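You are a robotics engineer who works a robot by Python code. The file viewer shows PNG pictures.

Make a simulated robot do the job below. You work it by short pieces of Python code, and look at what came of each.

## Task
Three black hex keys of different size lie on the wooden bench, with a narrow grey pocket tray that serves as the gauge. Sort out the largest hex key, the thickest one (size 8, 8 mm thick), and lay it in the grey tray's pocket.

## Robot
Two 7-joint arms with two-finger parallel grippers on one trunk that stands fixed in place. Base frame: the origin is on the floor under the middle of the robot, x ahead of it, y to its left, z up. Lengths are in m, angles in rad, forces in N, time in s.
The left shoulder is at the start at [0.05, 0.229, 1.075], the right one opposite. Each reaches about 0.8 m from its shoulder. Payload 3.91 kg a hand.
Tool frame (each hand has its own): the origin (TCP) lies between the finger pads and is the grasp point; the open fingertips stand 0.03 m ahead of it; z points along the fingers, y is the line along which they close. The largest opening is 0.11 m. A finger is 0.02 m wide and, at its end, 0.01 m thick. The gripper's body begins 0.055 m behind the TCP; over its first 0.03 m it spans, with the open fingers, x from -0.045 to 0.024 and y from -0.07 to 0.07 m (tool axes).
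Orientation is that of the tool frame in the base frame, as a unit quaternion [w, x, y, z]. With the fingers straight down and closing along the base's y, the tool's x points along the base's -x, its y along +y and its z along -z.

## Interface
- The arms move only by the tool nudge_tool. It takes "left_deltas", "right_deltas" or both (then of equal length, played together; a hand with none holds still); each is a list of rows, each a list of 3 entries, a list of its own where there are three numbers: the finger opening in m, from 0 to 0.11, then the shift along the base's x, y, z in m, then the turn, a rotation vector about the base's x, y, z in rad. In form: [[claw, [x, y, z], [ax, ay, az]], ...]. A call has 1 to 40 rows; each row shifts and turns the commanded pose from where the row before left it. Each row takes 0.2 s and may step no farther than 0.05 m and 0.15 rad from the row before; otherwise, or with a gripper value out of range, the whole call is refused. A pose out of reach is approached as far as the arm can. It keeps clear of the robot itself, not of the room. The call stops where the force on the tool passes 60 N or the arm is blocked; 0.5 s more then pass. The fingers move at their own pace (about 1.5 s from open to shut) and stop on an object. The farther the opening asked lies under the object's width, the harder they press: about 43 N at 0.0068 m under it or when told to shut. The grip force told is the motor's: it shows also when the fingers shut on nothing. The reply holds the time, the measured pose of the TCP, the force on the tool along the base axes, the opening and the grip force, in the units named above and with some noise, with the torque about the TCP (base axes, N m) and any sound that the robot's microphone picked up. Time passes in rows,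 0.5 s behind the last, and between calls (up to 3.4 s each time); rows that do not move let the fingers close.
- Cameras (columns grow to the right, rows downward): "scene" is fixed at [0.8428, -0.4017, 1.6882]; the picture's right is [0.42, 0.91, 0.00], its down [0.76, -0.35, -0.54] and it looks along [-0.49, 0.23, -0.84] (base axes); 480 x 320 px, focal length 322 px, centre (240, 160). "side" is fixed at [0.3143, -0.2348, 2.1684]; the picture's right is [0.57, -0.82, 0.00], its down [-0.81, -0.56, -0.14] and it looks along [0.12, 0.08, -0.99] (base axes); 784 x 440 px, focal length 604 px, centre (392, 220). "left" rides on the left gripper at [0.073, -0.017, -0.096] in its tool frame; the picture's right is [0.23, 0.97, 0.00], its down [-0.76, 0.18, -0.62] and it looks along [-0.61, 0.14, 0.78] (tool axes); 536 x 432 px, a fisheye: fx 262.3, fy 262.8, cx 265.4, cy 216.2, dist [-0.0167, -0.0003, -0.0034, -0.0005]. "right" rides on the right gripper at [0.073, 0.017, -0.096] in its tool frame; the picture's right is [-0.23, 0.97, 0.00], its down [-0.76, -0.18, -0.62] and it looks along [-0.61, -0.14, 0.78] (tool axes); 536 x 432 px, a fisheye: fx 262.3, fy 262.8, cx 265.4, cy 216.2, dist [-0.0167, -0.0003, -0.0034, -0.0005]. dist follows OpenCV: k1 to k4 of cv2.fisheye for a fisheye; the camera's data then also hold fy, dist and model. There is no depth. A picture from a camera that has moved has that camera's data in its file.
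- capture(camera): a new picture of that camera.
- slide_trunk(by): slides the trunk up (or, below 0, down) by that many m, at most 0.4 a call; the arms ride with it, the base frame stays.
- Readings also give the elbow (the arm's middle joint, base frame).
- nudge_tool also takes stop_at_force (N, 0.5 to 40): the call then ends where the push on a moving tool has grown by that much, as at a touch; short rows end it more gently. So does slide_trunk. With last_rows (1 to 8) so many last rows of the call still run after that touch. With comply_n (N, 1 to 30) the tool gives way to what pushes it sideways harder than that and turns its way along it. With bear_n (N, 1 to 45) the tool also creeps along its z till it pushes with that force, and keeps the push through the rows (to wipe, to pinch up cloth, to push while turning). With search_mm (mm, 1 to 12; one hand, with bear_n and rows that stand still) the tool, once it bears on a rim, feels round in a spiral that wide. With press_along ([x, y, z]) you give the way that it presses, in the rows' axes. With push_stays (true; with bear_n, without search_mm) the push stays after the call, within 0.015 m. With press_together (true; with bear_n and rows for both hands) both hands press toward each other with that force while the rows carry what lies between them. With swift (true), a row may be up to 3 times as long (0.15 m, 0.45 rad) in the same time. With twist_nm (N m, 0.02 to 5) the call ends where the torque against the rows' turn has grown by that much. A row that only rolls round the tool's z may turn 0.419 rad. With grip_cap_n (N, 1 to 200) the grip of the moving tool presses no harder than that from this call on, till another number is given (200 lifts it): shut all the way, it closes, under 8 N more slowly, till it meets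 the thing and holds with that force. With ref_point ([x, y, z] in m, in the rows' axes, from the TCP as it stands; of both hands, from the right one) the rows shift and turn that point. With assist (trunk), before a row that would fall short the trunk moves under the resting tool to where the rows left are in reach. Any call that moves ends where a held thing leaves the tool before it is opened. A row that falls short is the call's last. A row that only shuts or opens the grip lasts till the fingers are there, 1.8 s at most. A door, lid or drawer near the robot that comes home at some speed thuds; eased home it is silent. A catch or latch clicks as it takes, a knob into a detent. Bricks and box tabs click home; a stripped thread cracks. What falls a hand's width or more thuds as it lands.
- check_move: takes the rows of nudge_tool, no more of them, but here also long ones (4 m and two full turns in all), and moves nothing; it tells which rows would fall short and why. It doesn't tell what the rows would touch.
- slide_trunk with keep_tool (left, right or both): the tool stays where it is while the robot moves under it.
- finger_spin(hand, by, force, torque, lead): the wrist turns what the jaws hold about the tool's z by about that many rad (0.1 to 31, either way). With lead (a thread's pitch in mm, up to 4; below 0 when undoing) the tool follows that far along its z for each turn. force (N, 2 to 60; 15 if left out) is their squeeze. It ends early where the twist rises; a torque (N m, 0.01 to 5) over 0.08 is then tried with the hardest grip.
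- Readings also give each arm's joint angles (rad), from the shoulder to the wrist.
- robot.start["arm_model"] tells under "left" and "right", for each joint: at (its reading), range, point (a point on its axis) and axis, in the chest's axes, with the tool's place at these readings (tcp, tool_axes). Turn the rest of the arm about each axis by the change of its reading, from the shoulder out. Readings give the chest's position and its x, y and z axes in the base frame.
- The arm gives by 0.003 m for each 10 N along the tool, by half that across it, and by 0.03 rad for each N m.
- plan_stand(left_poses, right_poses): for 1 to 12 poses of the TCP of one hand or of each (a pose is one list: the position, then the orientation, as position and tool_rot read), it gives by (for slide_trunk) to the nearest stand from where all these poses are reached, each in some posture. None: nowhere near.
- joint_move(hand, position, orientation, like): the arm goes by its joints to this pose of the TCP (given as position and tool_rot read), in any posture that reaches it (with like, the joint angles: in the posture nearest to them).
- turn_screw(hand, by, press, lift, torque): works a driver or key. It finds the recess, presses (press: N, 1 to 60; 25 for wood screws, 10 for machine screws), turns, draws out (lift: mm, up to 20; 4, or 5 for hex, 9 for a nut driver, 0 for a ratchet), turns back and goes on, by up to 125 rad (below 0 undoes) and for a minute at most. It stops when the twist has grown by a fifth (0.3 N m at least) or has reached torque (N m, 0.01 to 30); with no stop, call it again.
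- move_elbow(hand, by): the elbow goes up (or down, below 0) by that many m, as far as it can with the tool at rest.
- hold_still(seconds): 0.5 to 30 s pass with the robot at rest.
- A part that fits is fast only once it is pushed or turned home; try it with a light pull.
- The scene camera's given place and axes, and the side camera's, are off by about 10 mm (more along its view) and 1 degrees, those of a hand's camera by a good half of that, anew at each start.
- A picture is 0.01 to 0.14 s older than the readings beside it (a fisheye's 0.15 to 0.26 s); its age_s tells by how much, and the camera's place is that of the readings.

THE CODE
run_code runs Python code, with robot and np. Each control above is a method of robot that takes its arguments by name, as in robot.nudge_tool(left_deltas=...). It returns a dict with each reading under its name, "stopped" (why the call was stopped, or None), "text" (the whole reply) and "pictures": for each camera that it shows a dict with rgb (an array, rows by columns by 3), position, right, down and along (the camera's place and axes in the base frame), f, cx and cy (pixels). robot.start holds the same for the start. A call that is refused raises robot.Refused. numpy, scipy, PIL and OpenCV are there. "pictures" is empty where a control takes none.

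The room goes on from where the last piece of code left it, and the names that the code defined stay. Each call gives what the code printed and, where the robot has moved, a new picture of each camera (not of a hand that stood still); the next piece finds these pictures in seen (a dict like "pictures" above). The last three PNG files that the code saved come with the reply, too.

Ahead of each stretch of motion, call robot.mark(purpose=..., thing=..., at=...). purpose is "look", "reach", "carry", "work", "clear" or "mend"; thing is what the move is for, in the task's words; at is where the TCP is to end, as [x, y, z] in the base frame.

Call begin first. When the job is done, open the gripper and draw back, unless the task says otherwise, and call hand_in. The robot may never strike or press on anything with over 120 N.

Request:
begin()

```text
The code runs in /workdir/runs/start0.
t: 0.0
left_position: [0.4155, 0.0361, 1.1241]
left_tool_rot: [0.0, -0.001, 1.0, -0.001]
left_contact_force: [-0.3, -0.9, 0.5]
left_moment: [0.0, -0.02, 0.0]
left_grip_width: 0.1103
left_finger_force: 0.1
left_joint angles: [1.904, 0.267, -1.229, 1.48, 1.883, -2.011, 1.34]
left_elbow: [0.3355, 0.2918, 1.1821]
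right_position: [0.3423, -0.3842, 1.1285]
right_tool_rot: [0.0, 0.002, 1.0, 0.0]
right_contact_force: [0.1, -0.2, 0.0]
right_moment: [0.01, 0.0, -0.04]
right_grip_width: 0.11
right_finger_force: 0.1
right_joint angles: [-0.045, 2.086, 0.482, 1.796, -0.955, 1.817, -2.697]
right_elbow: [0.0762, -0.4935, 1.2333]
trunk travel left (down, up): [-0.295, 0.208]
chest position: [0.0003, -0.0003, 1.0745]
chest axes: [[1.0, 0.0, 0.0], [0.0, 1.0, 0.0], [0.0, 0.0, 1.0]]
at 0 s; pictures: scene, right, left, side
```

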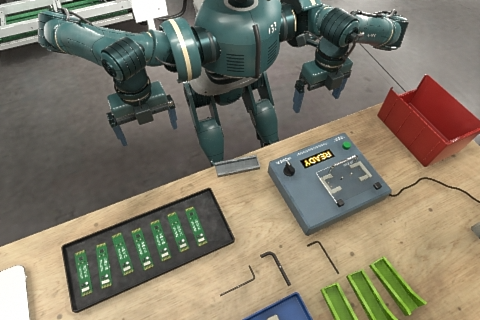

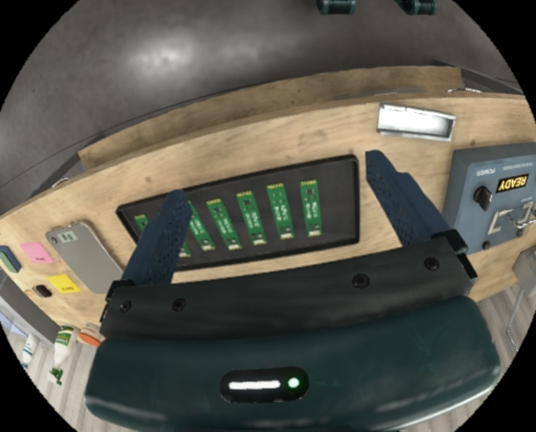

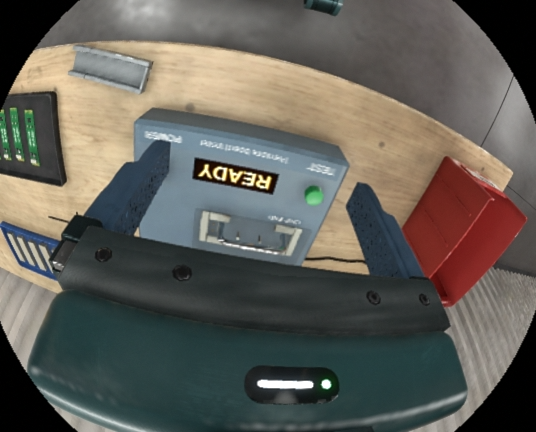

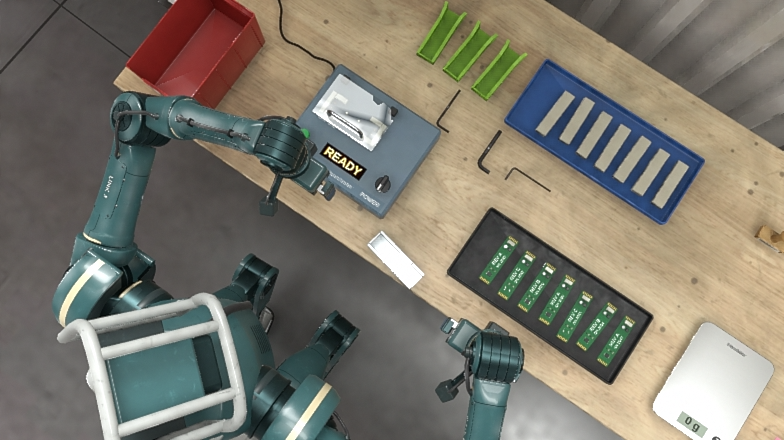

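```python
from PIL import Image
import cv2
S=robot.start
print(S.keys())
P=S['pictures']
for k,v in P.items():
    print(k,{a:(b if a!='rgb' else b.shape) for a,b in v.items()})
def crop(p,box,s,name):
    im=Image.fromarray(p['rgb']).crop(box); im=im.resize((im.width*s,im.height*s),Image.BICUBIC); im.save(name)
crop(P['side'],(420,70,570,210),7,'a.png')
crop(P['side'],(350,215,440,305),10,'b.png')
crop(P['scene'],(200,140,360,310),6,'c.png')
print(S['arm_model'])
```

```text
dict_keys(['stopped', 'text', 't', 'left_position', 'left_tool_rot', 'left_contact_force', 'left_moment', 'left_grip_width', 'left_finger_force', 'left_joint angles', 'left_elbow', 'right_position', 'right_tool_rot', 'right_contact_force', 'right_moment', 'right_grip_width', 'right_finger_force', 'right_joint angles', 'right_elbow', 'trunk travel left (down, up)', 'chest position', 'chest axes', 'pictures', 'arm_model'])
scene {'position': array([ 0.8428, -0.4017,  1.6882]), 'right': array([0.4204, 0.9073, 0.    ]), 'down': array([ 0.7626, -0.3533, -0.5419]), 'along': array([-0.4917,  0.2278, -0.8405]), 'f': 321.7, 'cx': 240.0, 'cy': 160.0, 'age_s': 0.084, 'rgb': (320, 480, 3)}
right {'position': array([ 0.2695, -0.3676,  1.2256]), 'right': array([ 2.284e-01,  9.735e-01, -6.000e-04]), 'down': array([ 0.7613, -0.1782,  0.6235]), 'along': array([ 0.6069, -0.1429, -0.7818]), 'f': 262.3, 'cx': 265.4, 'cy': 216.2, 'fy': 262.8, 'dist': array([-0.0167, -0.0003, -0.0034, -0.0005]), 'model': 'fisheye', 'age_s': 0.197, 'rgb': (432, 536, 3)}
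left {'position': array([0.342 , 0.0181, 1.2189]), 'right': array([-2.290e-01,  9.734e-01, -9.000e-04]), 'down': array([0.7608, 0.1796, 0.6237]), 'along': array([ 0.6072,  0.1422, -0.7817]), 'f': 262.3, 'cx': 265.4, 'cy': 216.2, 'fy': 262.8, 'dist': array([-0.0167, -0.0003, -0.0034, -0.0005]), 'model': 'fisheye', 'age_s': 0.205, 'rgb': (432, 536, 3)}
side {'position': array([ 0.3143, -0.2348,  2.1684]), 'right': array([ 0.5702, -0.8215,  0.    ]), 'down': array([-0.8132, -0.5644, -0.142 ]), 'along': array([ 0.1166,  0.0809, -0.9899]), 'f': 604.4, 'cx': 392.0, 'cy': 220.0, 'age_s': 0.095, 'rgb': (440, 784, 3)}
{'left': {'at': [1.90398, 0.26651, -1.22836, 1.47917, 1.88286, -2.0101, 1.34129], 'range': [[-1.15192, 2.96706], [-0.40143, 2.56563], [-2.56563, 2.56563], [0.03491, 2.51327], [-2.86234, 2.86234], [-2.00713, 2.00713], [-3.00197, 3.00197]], 'point': [[0.05, 0.1646, 0.0], [0.05, 0.229, 0.0], [0.1348, 0.2535, 0.0293], [0.3351, 0.2925, 0.1058], [0.373, 0.2148, 0.1522], [0.4153, 0.0352, 0.239], [0.4153, 0.0351, 0.184]], 'axis': [[0.0, -1.0, 0.0], [-0.327, 0.0, 0.945], [-0.9117, -0.2634, -0.3154], [0.3916, -0.324, -0.8612], [-0.2075, 0.8808, -0.4257], [-0.9734, -0.2293, 0.0001], [0.0, 0.0005, 1.0]], 'slides': [False, False, False, False, False, False, False], 'tcp': [0.4153, 0.0351, 0.049], 'tool_axes': [[-1.0, -0.0018, 0.0], [-0.0018, 1.0, -0.0005], [0.0, -0.0005, -1.0]]}, 'right': {'at': [-0.0452, 2.08654, 0.48171, 1.79525, -0.95382, 1.81706, -2.69688], 'range': [[-1.15192, 2.96706], [-0.40143, 2.56563], [-2.56563, 2.56563], [0.03491, 2.51327], [-2.86234, 2.86234], [-2.00713, 2.00713], [-3.00197, 3.00197]], 'point': [[0.05, -0.1646, 0.0], [0.05, -0.229, 0.0], [0.0521, -0.3099, 0.0458], [0.075, -0.4941, 0.16], [0.1635, -0.4701, 0.1946], [0.3422, -0.3851, 0.2444], [0.3422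, -0.3851, 0.1894]], 'axis': [[0.0, -1.0, 0.0], [-0.999, 0.0, 0.0451], [0.0223, -0.8699, 0.4927], [-0.428, 0.4371, 0.7911], [0.8759, 0.4164, 0.2438], [-0.4293, 0.9032, 0.0], [0.0001, 0.0001, -1.0]], 'slides': [False, False, False, False, False, False, False], 'tcp': [0.3422, -0.3851, 0.0544], 'tool_axes': [[-1.0, 0.001, -0.0001], [0.001, 1.0, 0.0001], [0.0001, 0.0001, -1.0]]}}
at 0 s; pictures: a.png, b.png, c.png
```

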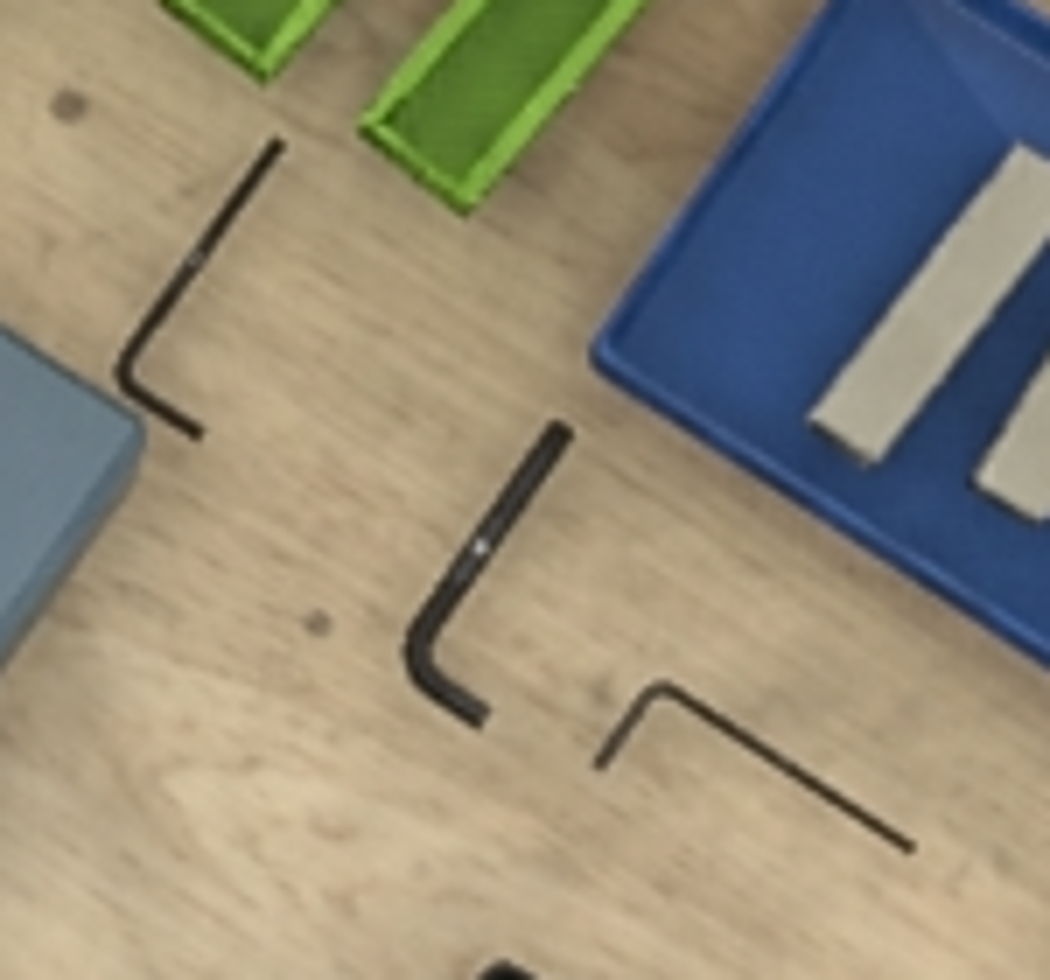

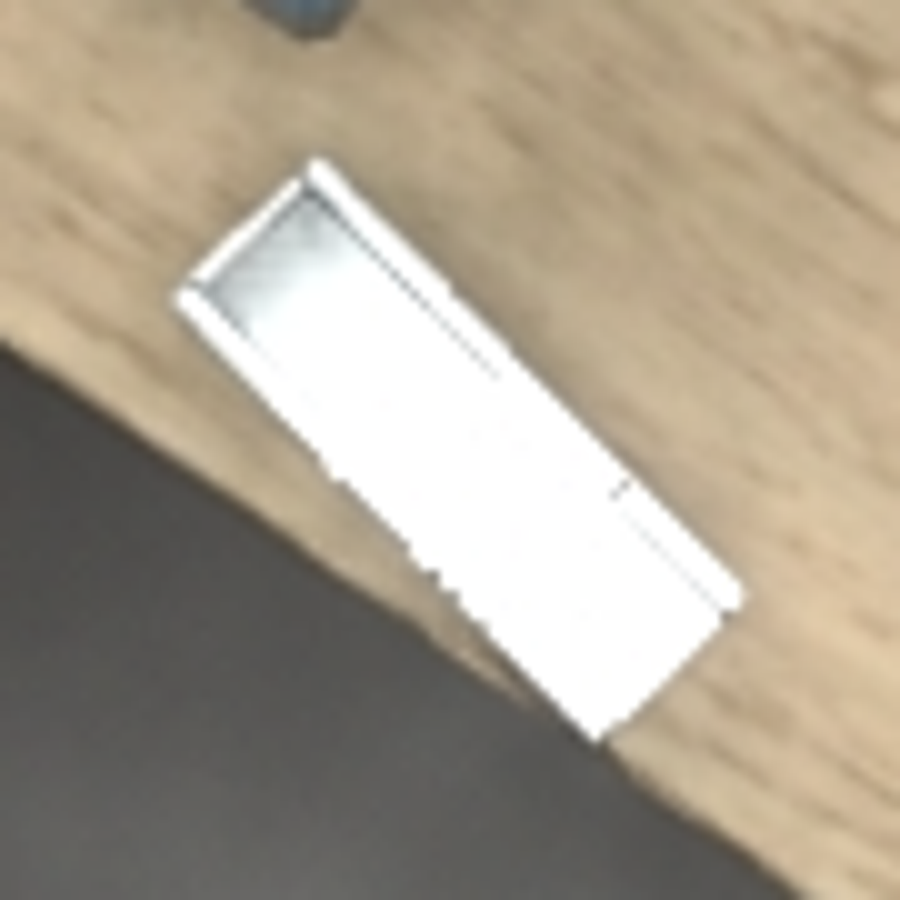

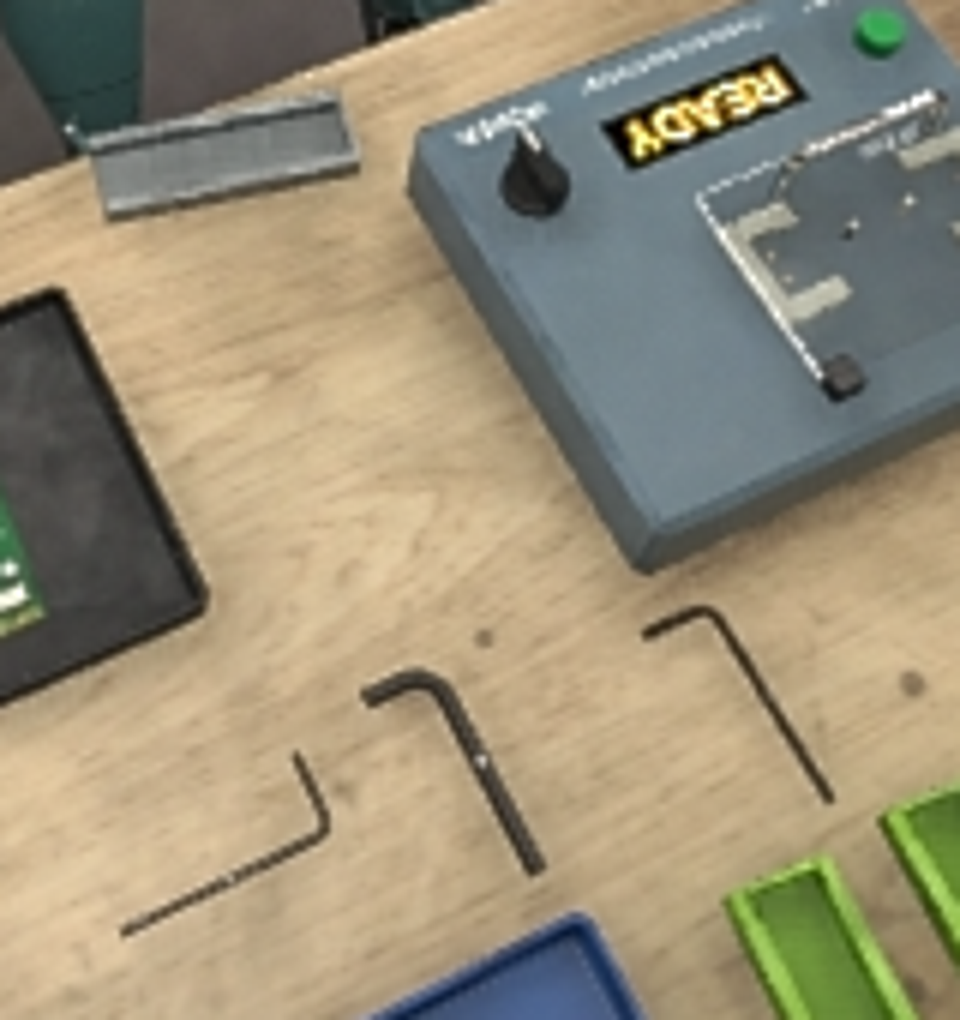

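```python
def ray(p,u,v):
    if p.get('model')=='fisheye':
        K=np.array([[p['f'],0,p['cx']],[0,p['fy'],p['cy']],[0,0,1.]])
        xd=(u-p['cx'])/p['f']; yd=(v-p['cy'])/p['fy']; td=np.hypot(xd,yd); k=p['dist']; t=td
        for _ in range(20):
            t=td/(1+k[0]*t**2+k[1]*t**4+k[2]*t**6+k[3]*t**8)
        s=np.sin(t)/max(td,1e-9)
        d=xd*s*p['right']+yd*s*p['down']+np.cos(t)*p['along']
    else:
        d=(u-p['cx'])/p['f']*p['right']+(v-p['cy'])/p['f']*p['down']+p['along']
    return np.array(p['position']),d/np.linalg.norm(d)
def proj(p,X):
    d=np.array(X)-p['position']; x,y,z=d@p['right'],d@p['down'],d@p['along']
    if p.get('model')=='fisheye':
        r=np.hypot(x,y); t=np.arctan2(r,z);k=p['dist']; td=t*(1+k[0]*t**2+k[1]*t**4+k[2]*t**6+k[3]*t**8)
        return np.array([p['cx']+p['f']*td*x/r,p['cy']+p['fy']*td*y/r])
    return np.array([p['cx']+p['f']*x/z,p['cy']+p['f']*y/z])
def tri(rs):
    A=np.zeros((3,3));b=np.zeros(3)
    for o,d in rs:
        M=np.eye(3)-np.outer(d,d);A+=M;b+=M@o
    X=np.linalg.solve(A,b)
    return X,[round(float(np.linalg.norm(np.cross(X-o,d))),4) for o,d in rs]
def onz(p,u,v,z):
    o,d=ray(p,u,v); return o+d*(z-o[2])/d[2]
np.set_printoptions(precision=4,suppress=True)
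sa=lambda x,y:(420+x/7-.5,70+y/7-.5)
sb=lambda x,y:(350+x/10-.5,215+y/10-.5)
sc=lambda x,y:(200+x/6-.5,140+y/6-.5)
pairs={'bigtip':(sa(563,425),sc(537,872)),'bigshort':(sa(485,720),sc(365,698)),'dot':(sa(481,547),sc(481,761)),
'midtip':(sa(280,142),sc(830,802)),'midshort':(sa(202,436),sc(644,635)),'smtip':(sa(914,850),sc(122,934)),'smshort':(sa(598,769),sc(296,753)),'knot':(sa(317,623),sc(484,637)),'knot2':(sa(68,105),sc(912,684)),
'trayA':(sb(315,155),sc(360,160)),'trayB':(sb(172,298),sc(337,92)),'trayC':(sb(597,742),sc(88,140)),'trayD':(sb(748,598),sc(106,212))}
for k,(a,b) in pairs.items():
    print(k,*tri([ray(P['side'],*a),ray(P['scene'],*b)]))
crop(P['right'],(360,85,480,165),8,'a.png')
crop(P['left'],(55,30,175,110),8,'b.png')
crop(P['scene'],(205,145,270,185),14,'c.png')
```

```text
bigtip [ 0.7495 -0.2218  0.9114] [0.0113, 0.0113]
bigshort [ 0.6608 -0.2521  0.9085] [0.01, 0.01]
dot [ 0.7035 -0.2218  0.9117] [0.0107, 0.0107]
midtip [ 0.7758 -0.1003  0.9031] [0.0132, 0.0132]
midshort [ 0.6857 -0.1323  0.9011] [0.012, 0.012]
smtip [ 0.7015 -0.3783  0.914 ] [0.0074, 0.0074]
smshort [ 0.6683 -0.2878  0.9086] [0.009, 0.009]
knot [ 0.6579 -0.1938  0.9013] [0.0111, 0.0111]
knot2 [ 0.7502 -0.0386  0.8944] [0.0141, 0.0141]
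trayA [ 0.4285 -0.1352  0.9013] [0.0116, 0.0116]
trayB [ 0.3869 -0.1272  0.8983] [0.0112, 0.0112]
trayC [ 0.3627 -0.2518  0.9019] [0.009, 0.009]
trayD [ 0.4052 -0.2603  0.9052] [0.0086, 0.0086]
at 0 s; pictures: a.png, b.png, c.png
```

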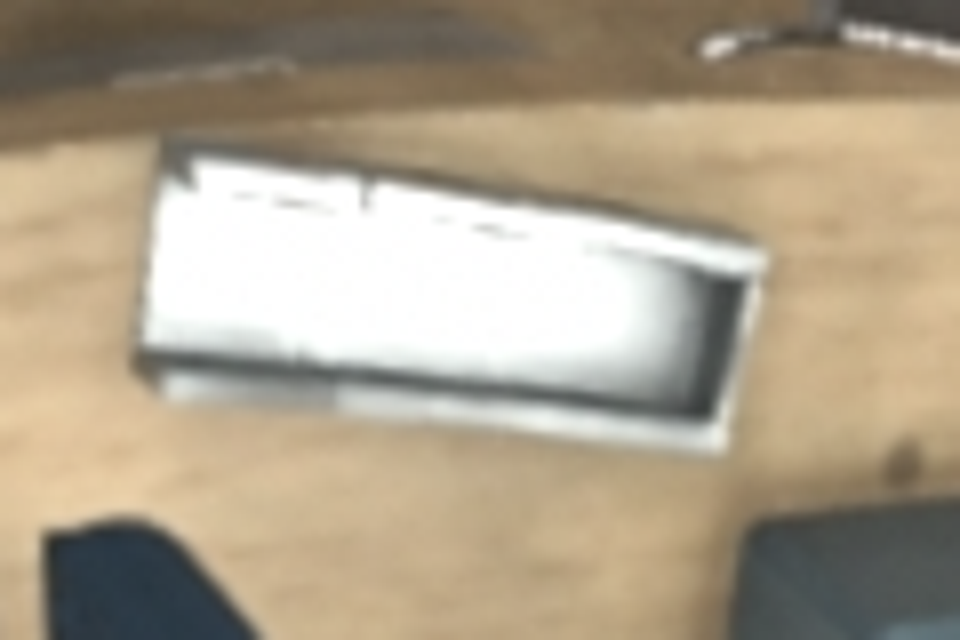

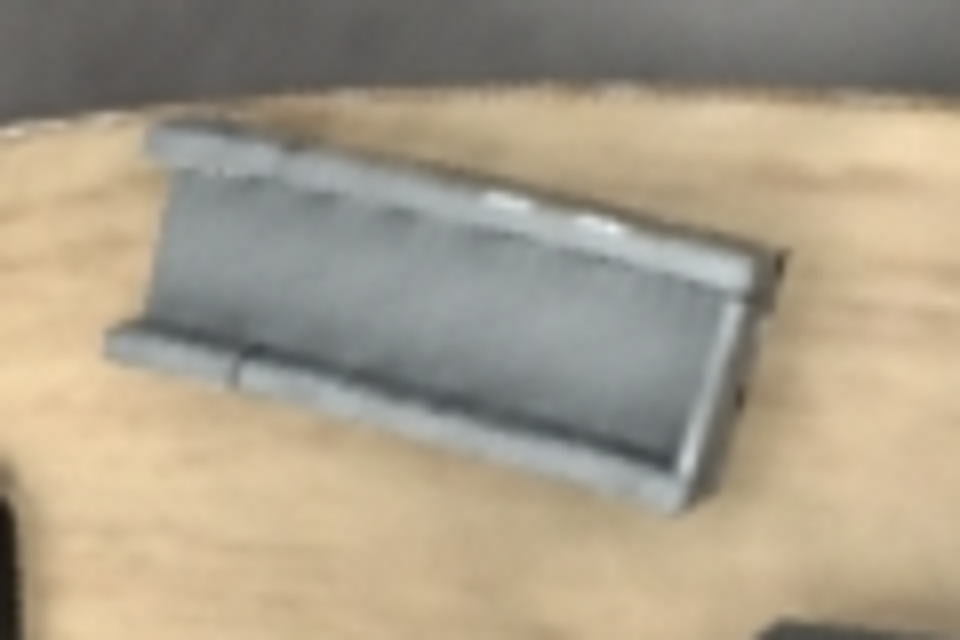

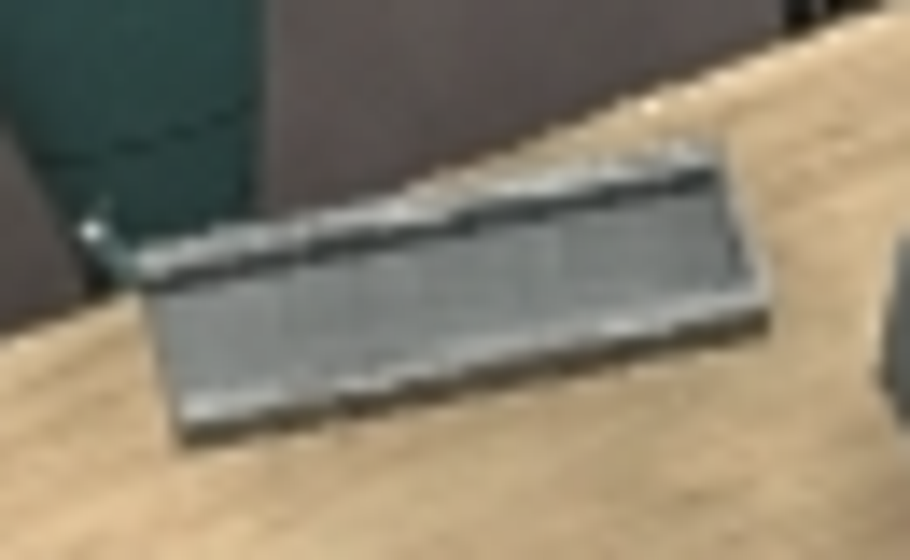

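```python
ra=lambda x,y:(360+x/8-.5,85+y/8-.5)
lb=lambda x,y:(55+x/8-.5,30+y/8-.5)
T={'A':(ra(727,455),lb(682,512)),'B':(ra(770,250),lb(757,258)),'C':(ra(192,156),lb(150,125)),'D':(ra(162,402),lb(105,357))}
for k,(a,b) in T.items():
    print(k,*tri([ray(P['right'],*a),ray(P['left'],*b)]))
def avgcap(cam,n=8):
    ps=[robot.capture(camera=cam)['pictures'][cam] for _ in range(n)]
    p=dict(ps[-1]); p['rgb']=np.clip(np.mean([q['rgb'].astype(float) for q in ps],0)+.5,0,255).astype(np.uint8)
    for k in ['position','right','down','along']: p[k]=np.mean([q[k] for q in ps],0)
    return p
A0={c:avgcap(c,6) for c in ['left','right','scene','side']}
crop(A0['right'],(0,0,536,330),3,'a.png')
crop(A0['left'],(0,0,536,330),3,'b.png')
crop(A0['scene'],(0,0,480,320),3,'c.png')
```

```text
A [ 0.4308 -0.1223  0.9141] [0.004, 0.004]
B [ 0.3898 -0.1139  0.9126] [0.0045, 0.0045]
C [ 0.3648 -0.2367  0.9127] [0.0046, 0.0046]
D [ 0.4065 -0.2449  0.9138] [0.0048, 0.0048]
at 0 s; pictures: a.png, b.png, c.png
```

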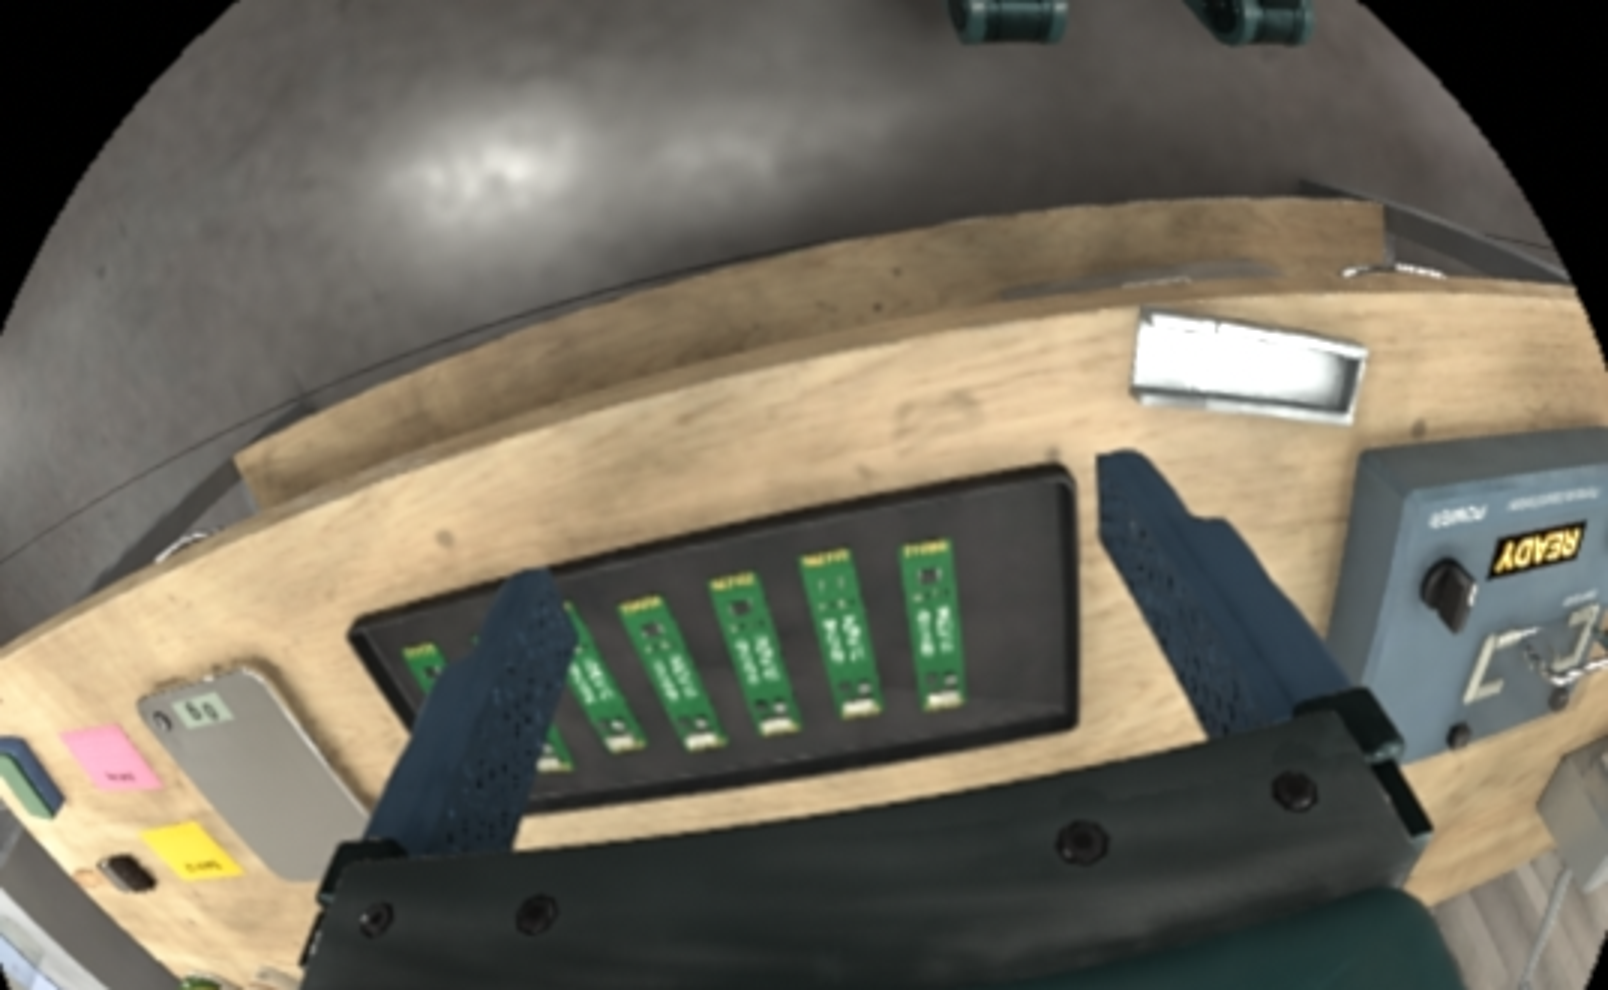

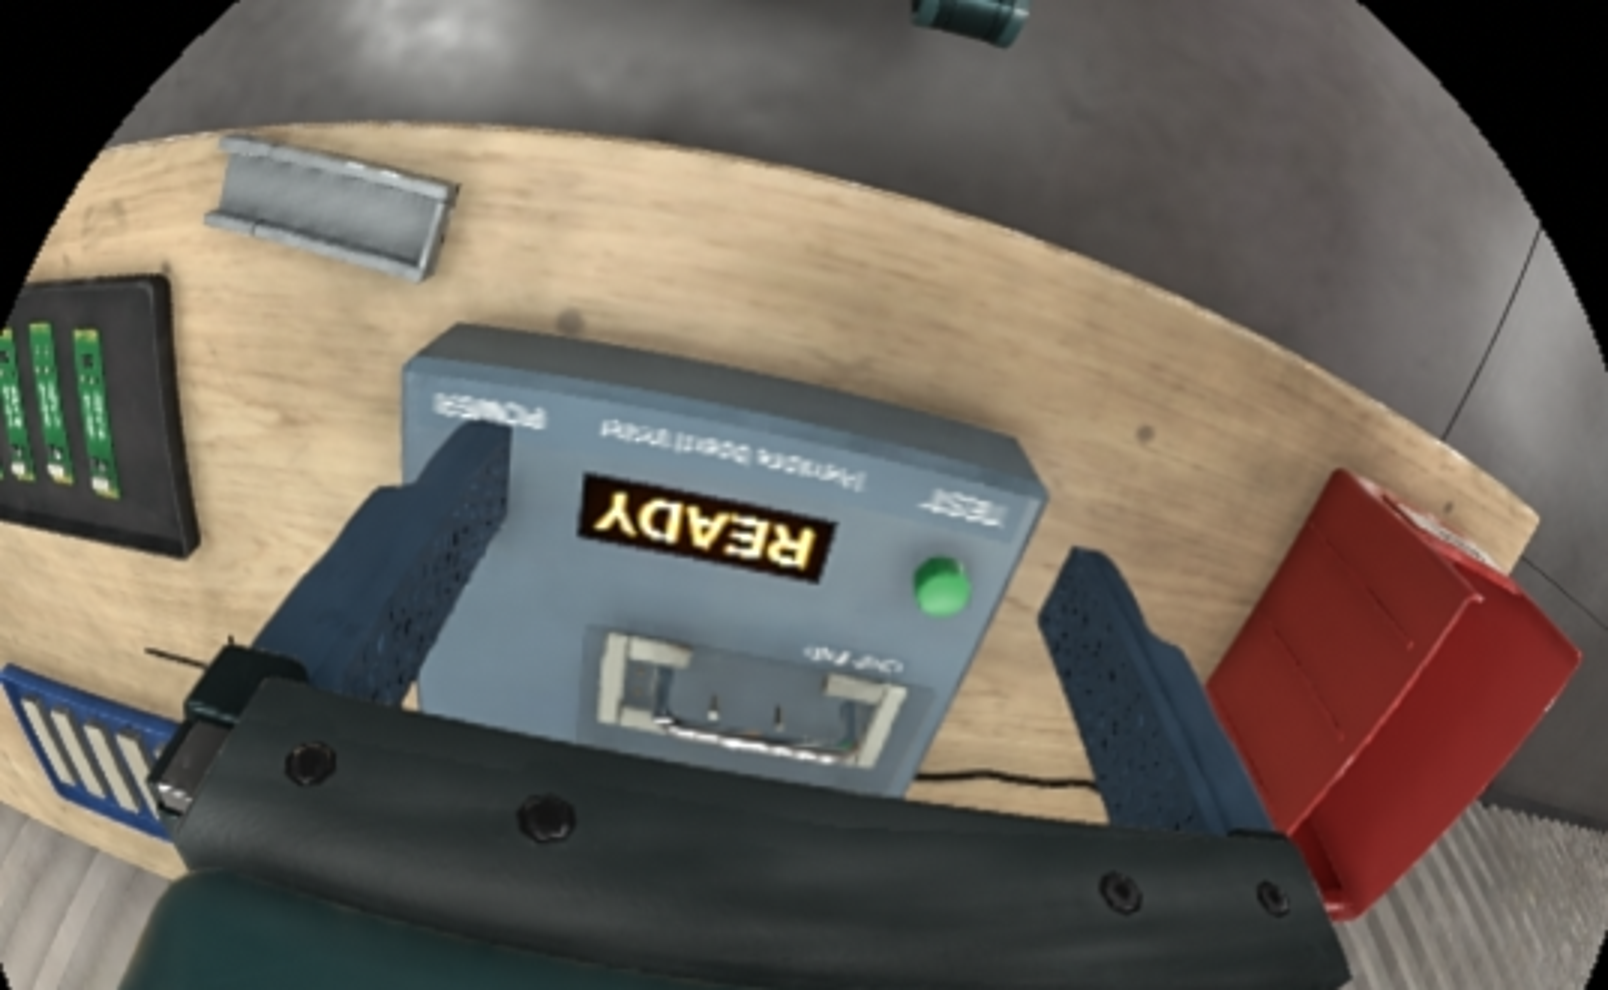

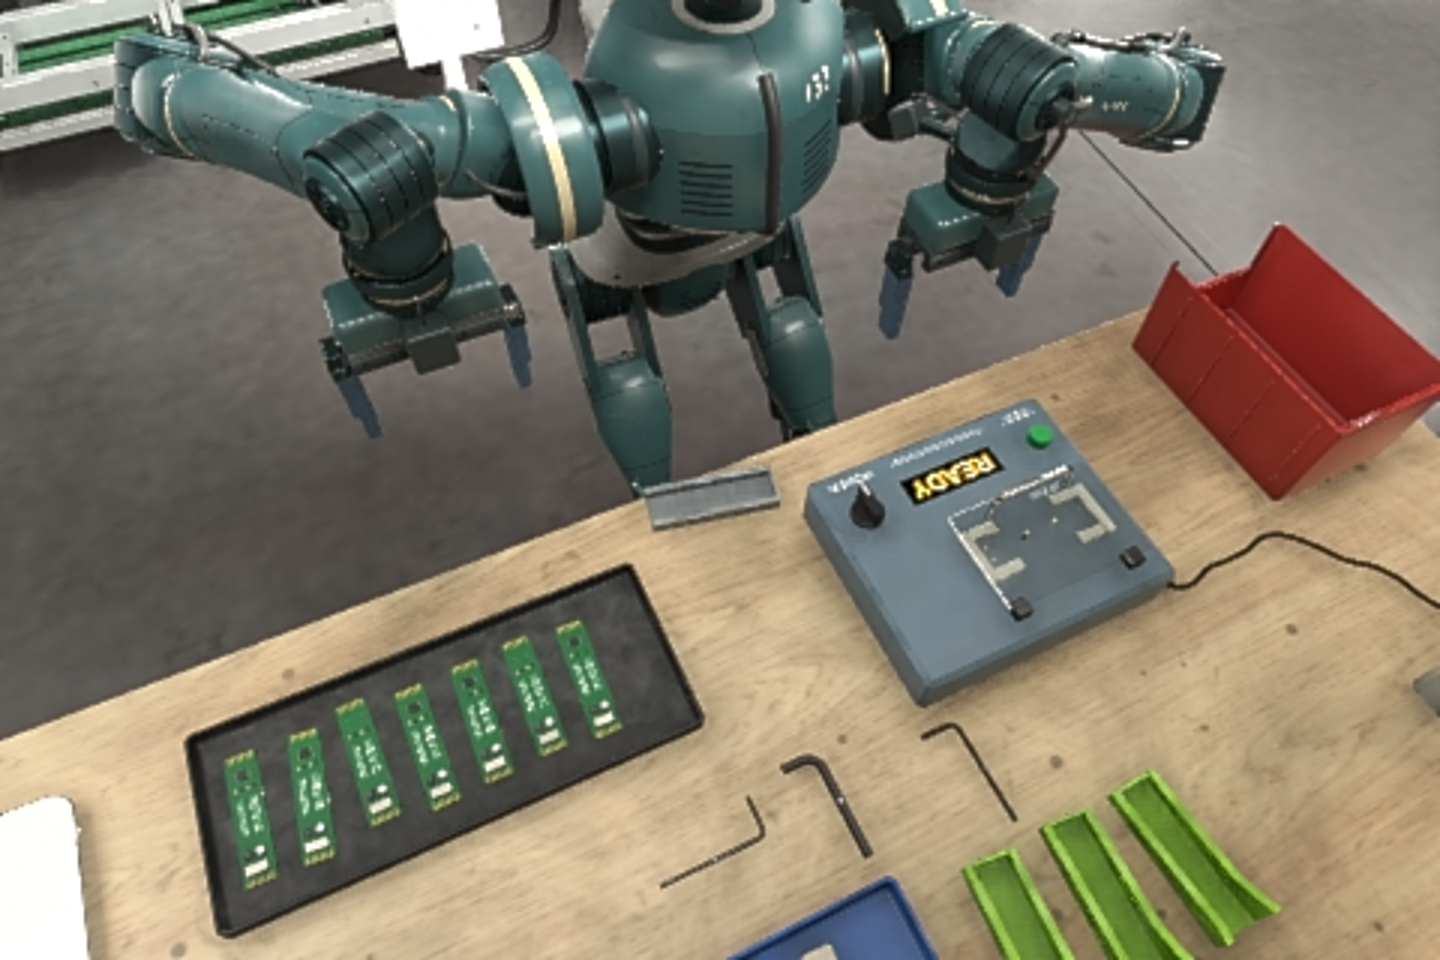

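```python
from scipy.spatial.transform import Rotation as R
def projN(p,X):
    d=X-p['position']; x,y,z=d@p['right'],d@p['down'],d@p['along']
    if p.get('model')=='fisheye':
        r=np.hypot(x,y); t=np.arctan2(r,z);k=p['dist']; td=t*(1+k[0]*t**2+k[1]*t**4+k[2]*t**6+k[3]*t**8)
        return p['cx']+p['f']*td*x/r,p['cy']+p['fy']*td*y/r
    return p['cx']+p['f']*x/z,p['cy']+p['f']*y/z
def rect(p,c,ang,w,h,res=0.00015,grid=True):
    # picture's right = direction ang, up = ang+90deg
    e=np.array([np.cos(ang),np.sin(ang),0]); n=np.array([-e[1],e[0],0])
    W,H=int(w/res),int(h/res)
    a,b=np.meshgrid((np.arange(W)-W/2)*res,-(np.arange(H)-H/2)*res)
    X=np.array(c)+a[...,None]*e+b[...,None]*n
    u,v=projN(p,X)
    im=cv2.remap(p['rgb'],u.astype(np.float32),v.astype(np.float32),cv2.INTER_CUBIC)
    if grid:
        for i in range(-20,21):
            x=int(W/2+i*.01/res); y=int(H/2+i*.01/res)
            cv2.line(im,(x,0),(x,20 if i==0 else 10),(255,0,0),1); cv2.line(im,(0,y),(20 if i==0 else 10,y),(255,0,0),1)
    return im
ang=np.arctan2(.981,.196)
ims=[rect(A0[c],(0.398,-0.18,0.913),ang,.17,.075) for c in ['left','right','side']]
Image.fromarray(np.vstack(ims)).save('a.png')
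def q(Rm):
    x,y,z,w=Rm.as_quat(); return [w,x,y,z]
def Rq(qq): return R.from_quat([qq[1],qq[2],qq[3],qq[0]])
R0=Rq([0,0,1,0])
for x in [0.66,0.68,0.70]:
    for lean in [0,5,10,15,20,25]:
        Rm=R.from_rotvec([0,-np.radians(lean),0])*R0
        r=robot.plan_stand(right_poses=[[x,-0.215,0.932]+q(Rm)])
        print(x,lean,r['text'][:120].replace('\n',' '))
```

```text
0.66 0 by: None
0.66 5 by: None
0.66 10 by: 0.0
0.66 15 by: 0.0
0.66 20 by: 0.0
0.66 25 by: 0.0
0.68 0 by: None
0.68 5 by: None
0.68 10 by: None
0.68 15 by: None
0.68 20 by: 0.0
0.68 25 by: 0.0
0.7 0 by: None
0.7 5 by: None
0.7 10 by: None
0.7 15 by: None
0.7 20 by: None
0.7 25 by: 0.0
at 0 s; pictures: scene, side, a.png
```

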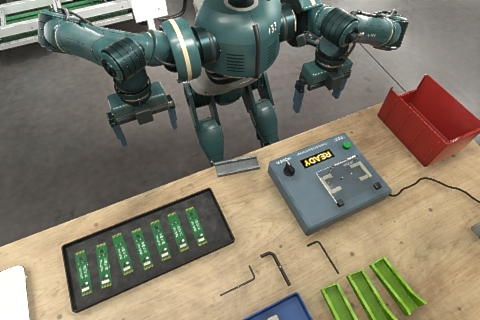

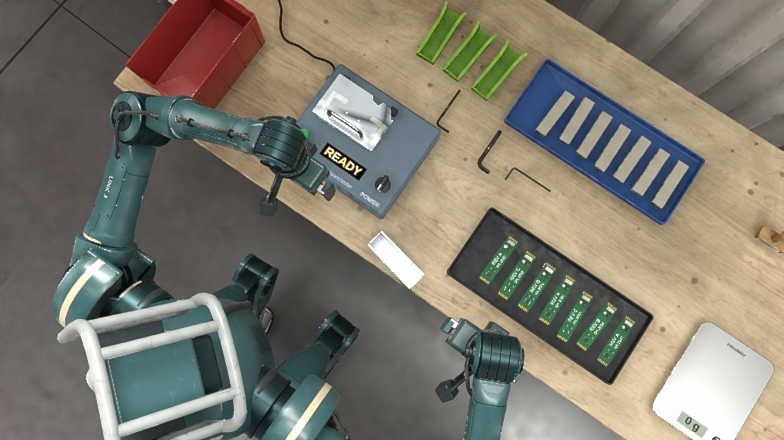

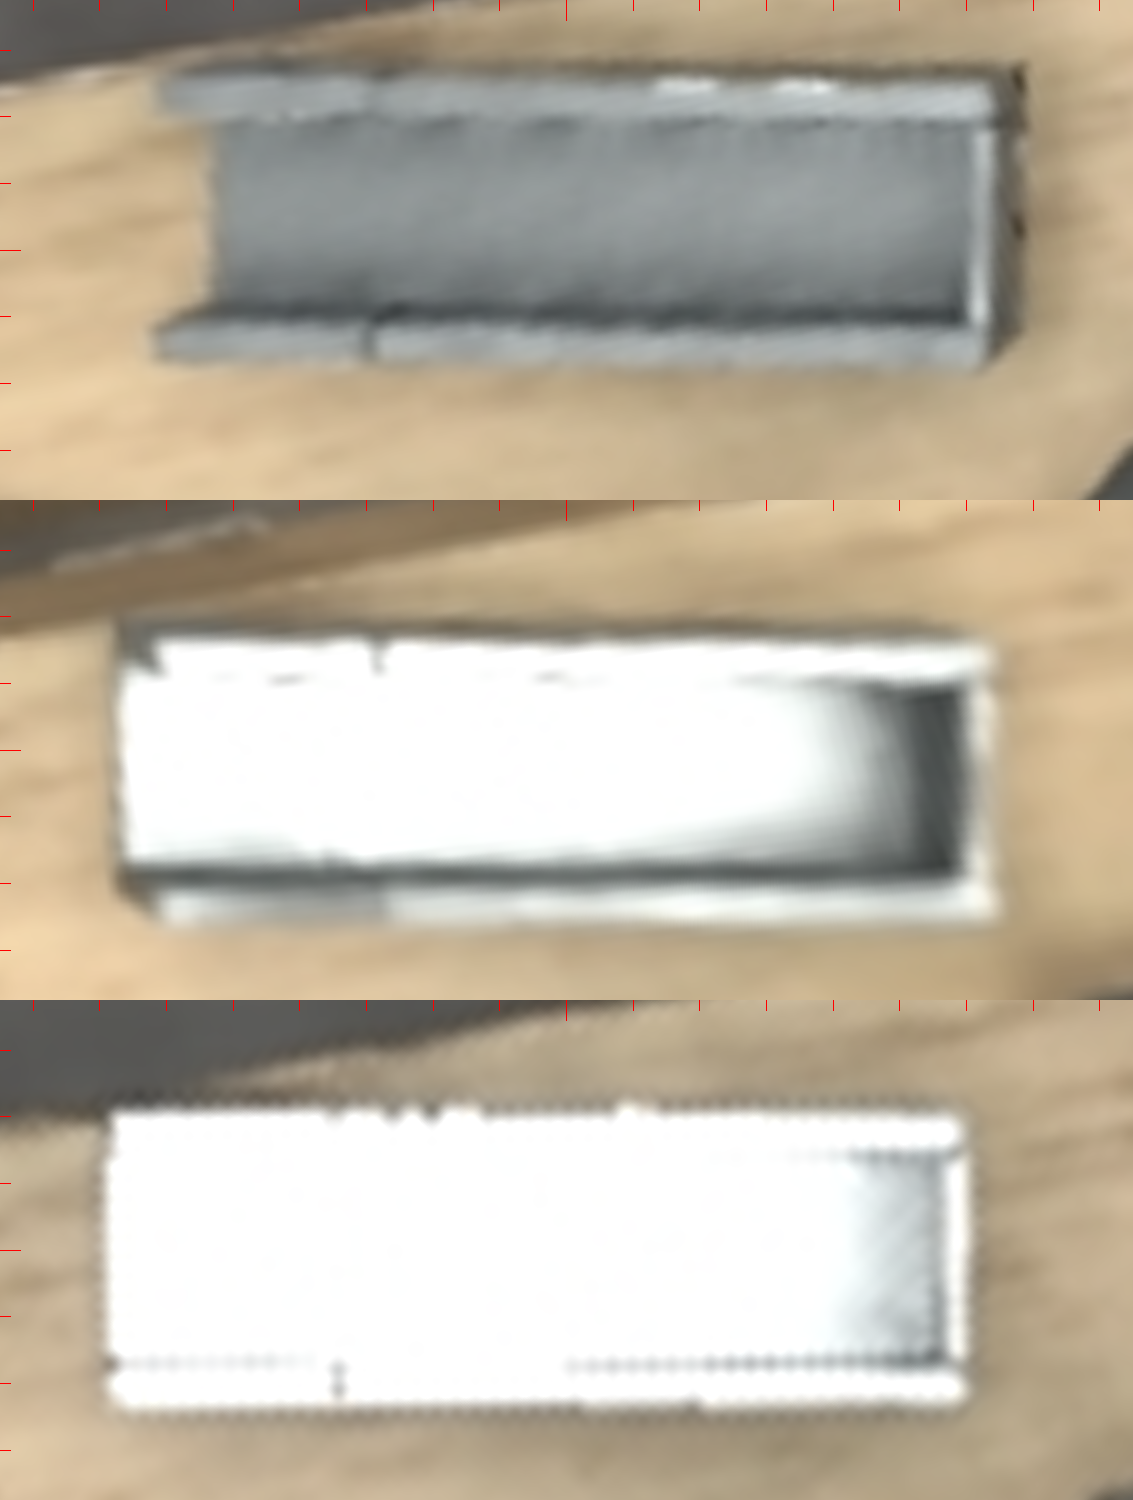

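```python
A0['side']=avgcap('side',8)
c1=onz(A0['side'],*sa(481,547),0.906); c2=onz(A0['scene'],*sc(481,761),0.909)
print(c1,c2)
ims=[rect(A0['side'],c1+[0,-.01,0],0,.12,.06,.0001),rect(A0['scene'],c2+[0,-.01,-.003],0,.12,.06,.0001)]
Image.fromarray(np.vstack(ims)).save('a.png')
```

```text
[ 0.7097 -0.2118  0.906 ] [ 0.6993 -0.2314  0.909 ]
at 0 s; pictures: a.png
```

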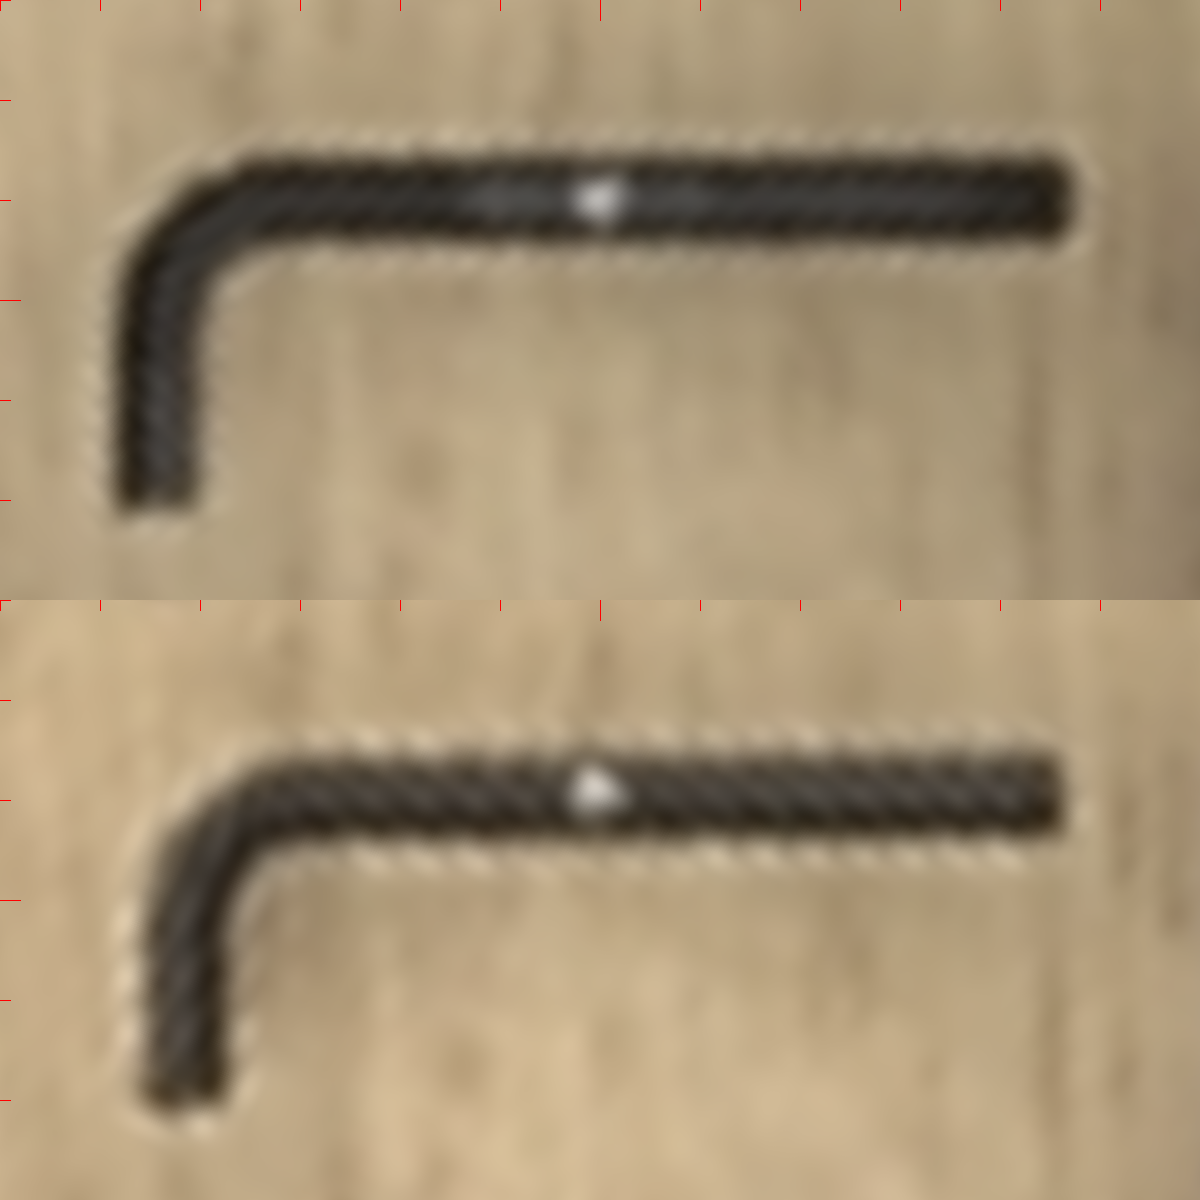

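```python
def Rz(d): return R.from_rotvec([0,0,np.radians(d)])
def Ry(d): return R.from_rotvec([0,np.radians(d),0])
cur={'p':np.array([0.3422,-0.3848,1.1287]),'R':R0,'g':0.11}
def chk(poses,g=0.035):
    p,Rm=cur['p'],cur['R'];rows=[]
    for p2,R2 in poses:
        rows.append([g,list(map(float,np.array(p2)-p)),list(map(float,(R2*Rm.inv()).as_rotvec()))]);p,Rm=np.array(p2),R2
    print(robot.check_move(right_deltas=rows)['text'])
for lean in [20,24]:
    G=Ry(-lean)*Rz(-180)*R0
    print('--- flipped',lean)
    chk([([0.44,-0.31,1.04],Rz(-50)*R0),([0.56,-0.25,1.01],Ry(-8)*Rz(-120)*R0),([0.665,-0.215,0.98],G),([0.685,-0.215,0.932],G),([0.665,-0.215,0.99],G),([0.39,-0.19,0.99],Rz(62)*G),([0.39,-0.19,0.945],Rz(62)*G)])
    G=Ry(-lean)*R0
    print('--- plain',lean)
    chk([([0.665,-0.215,0.98],G),([0.685,-0.215,0.932],G),([0.665,-0.215,0.99],G),([0.39,-0.19,0.99],Rz(62)*G),([0.39,-0.19,0.945],Rz(62)*G)])
```

```text
--- flipped 20
right hand would fall short: row 3, 4, 5, 6 (row 3: joint 1, 2 at its end (1 is at the shoulder); short by 0.06 m and 0.541 rad; another posture of the arm reaches the last pose; with assist the robot looks for a place from which the rows are in reach)
--- plain 20
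right hand would fall short: row 1, 2, 3, 4, 5 (row 1: joint 1, 2 at its end (1 is at the shoulder); short by 0.053 m and 0.035 rad; another posture of the arm reaches the last pose; with assist the robot looks for a place from which the rows are in reach)
--- flipped 24
right hand would fall short: row 3, 4, 5 (row 3: joint 1, 2 at its end (1 is at the shoulder); short by 0.05 m and 0.454 rad; another posture of the arm reaches the last pose; with assist the robot looks for a place from which the rows are in reach)
--- plain 24
right hand would fall short: row 1, 2, 3, 4, 5 (row 1: joint 1, 2 at its end (1 is at the shoulder); short by 0.042 m and 0.035 rad; another posture of the arm reaches the last pose; with assist the robot looks for a place from which the rows are in reach)
at 0 s; pictures: scene, side
```

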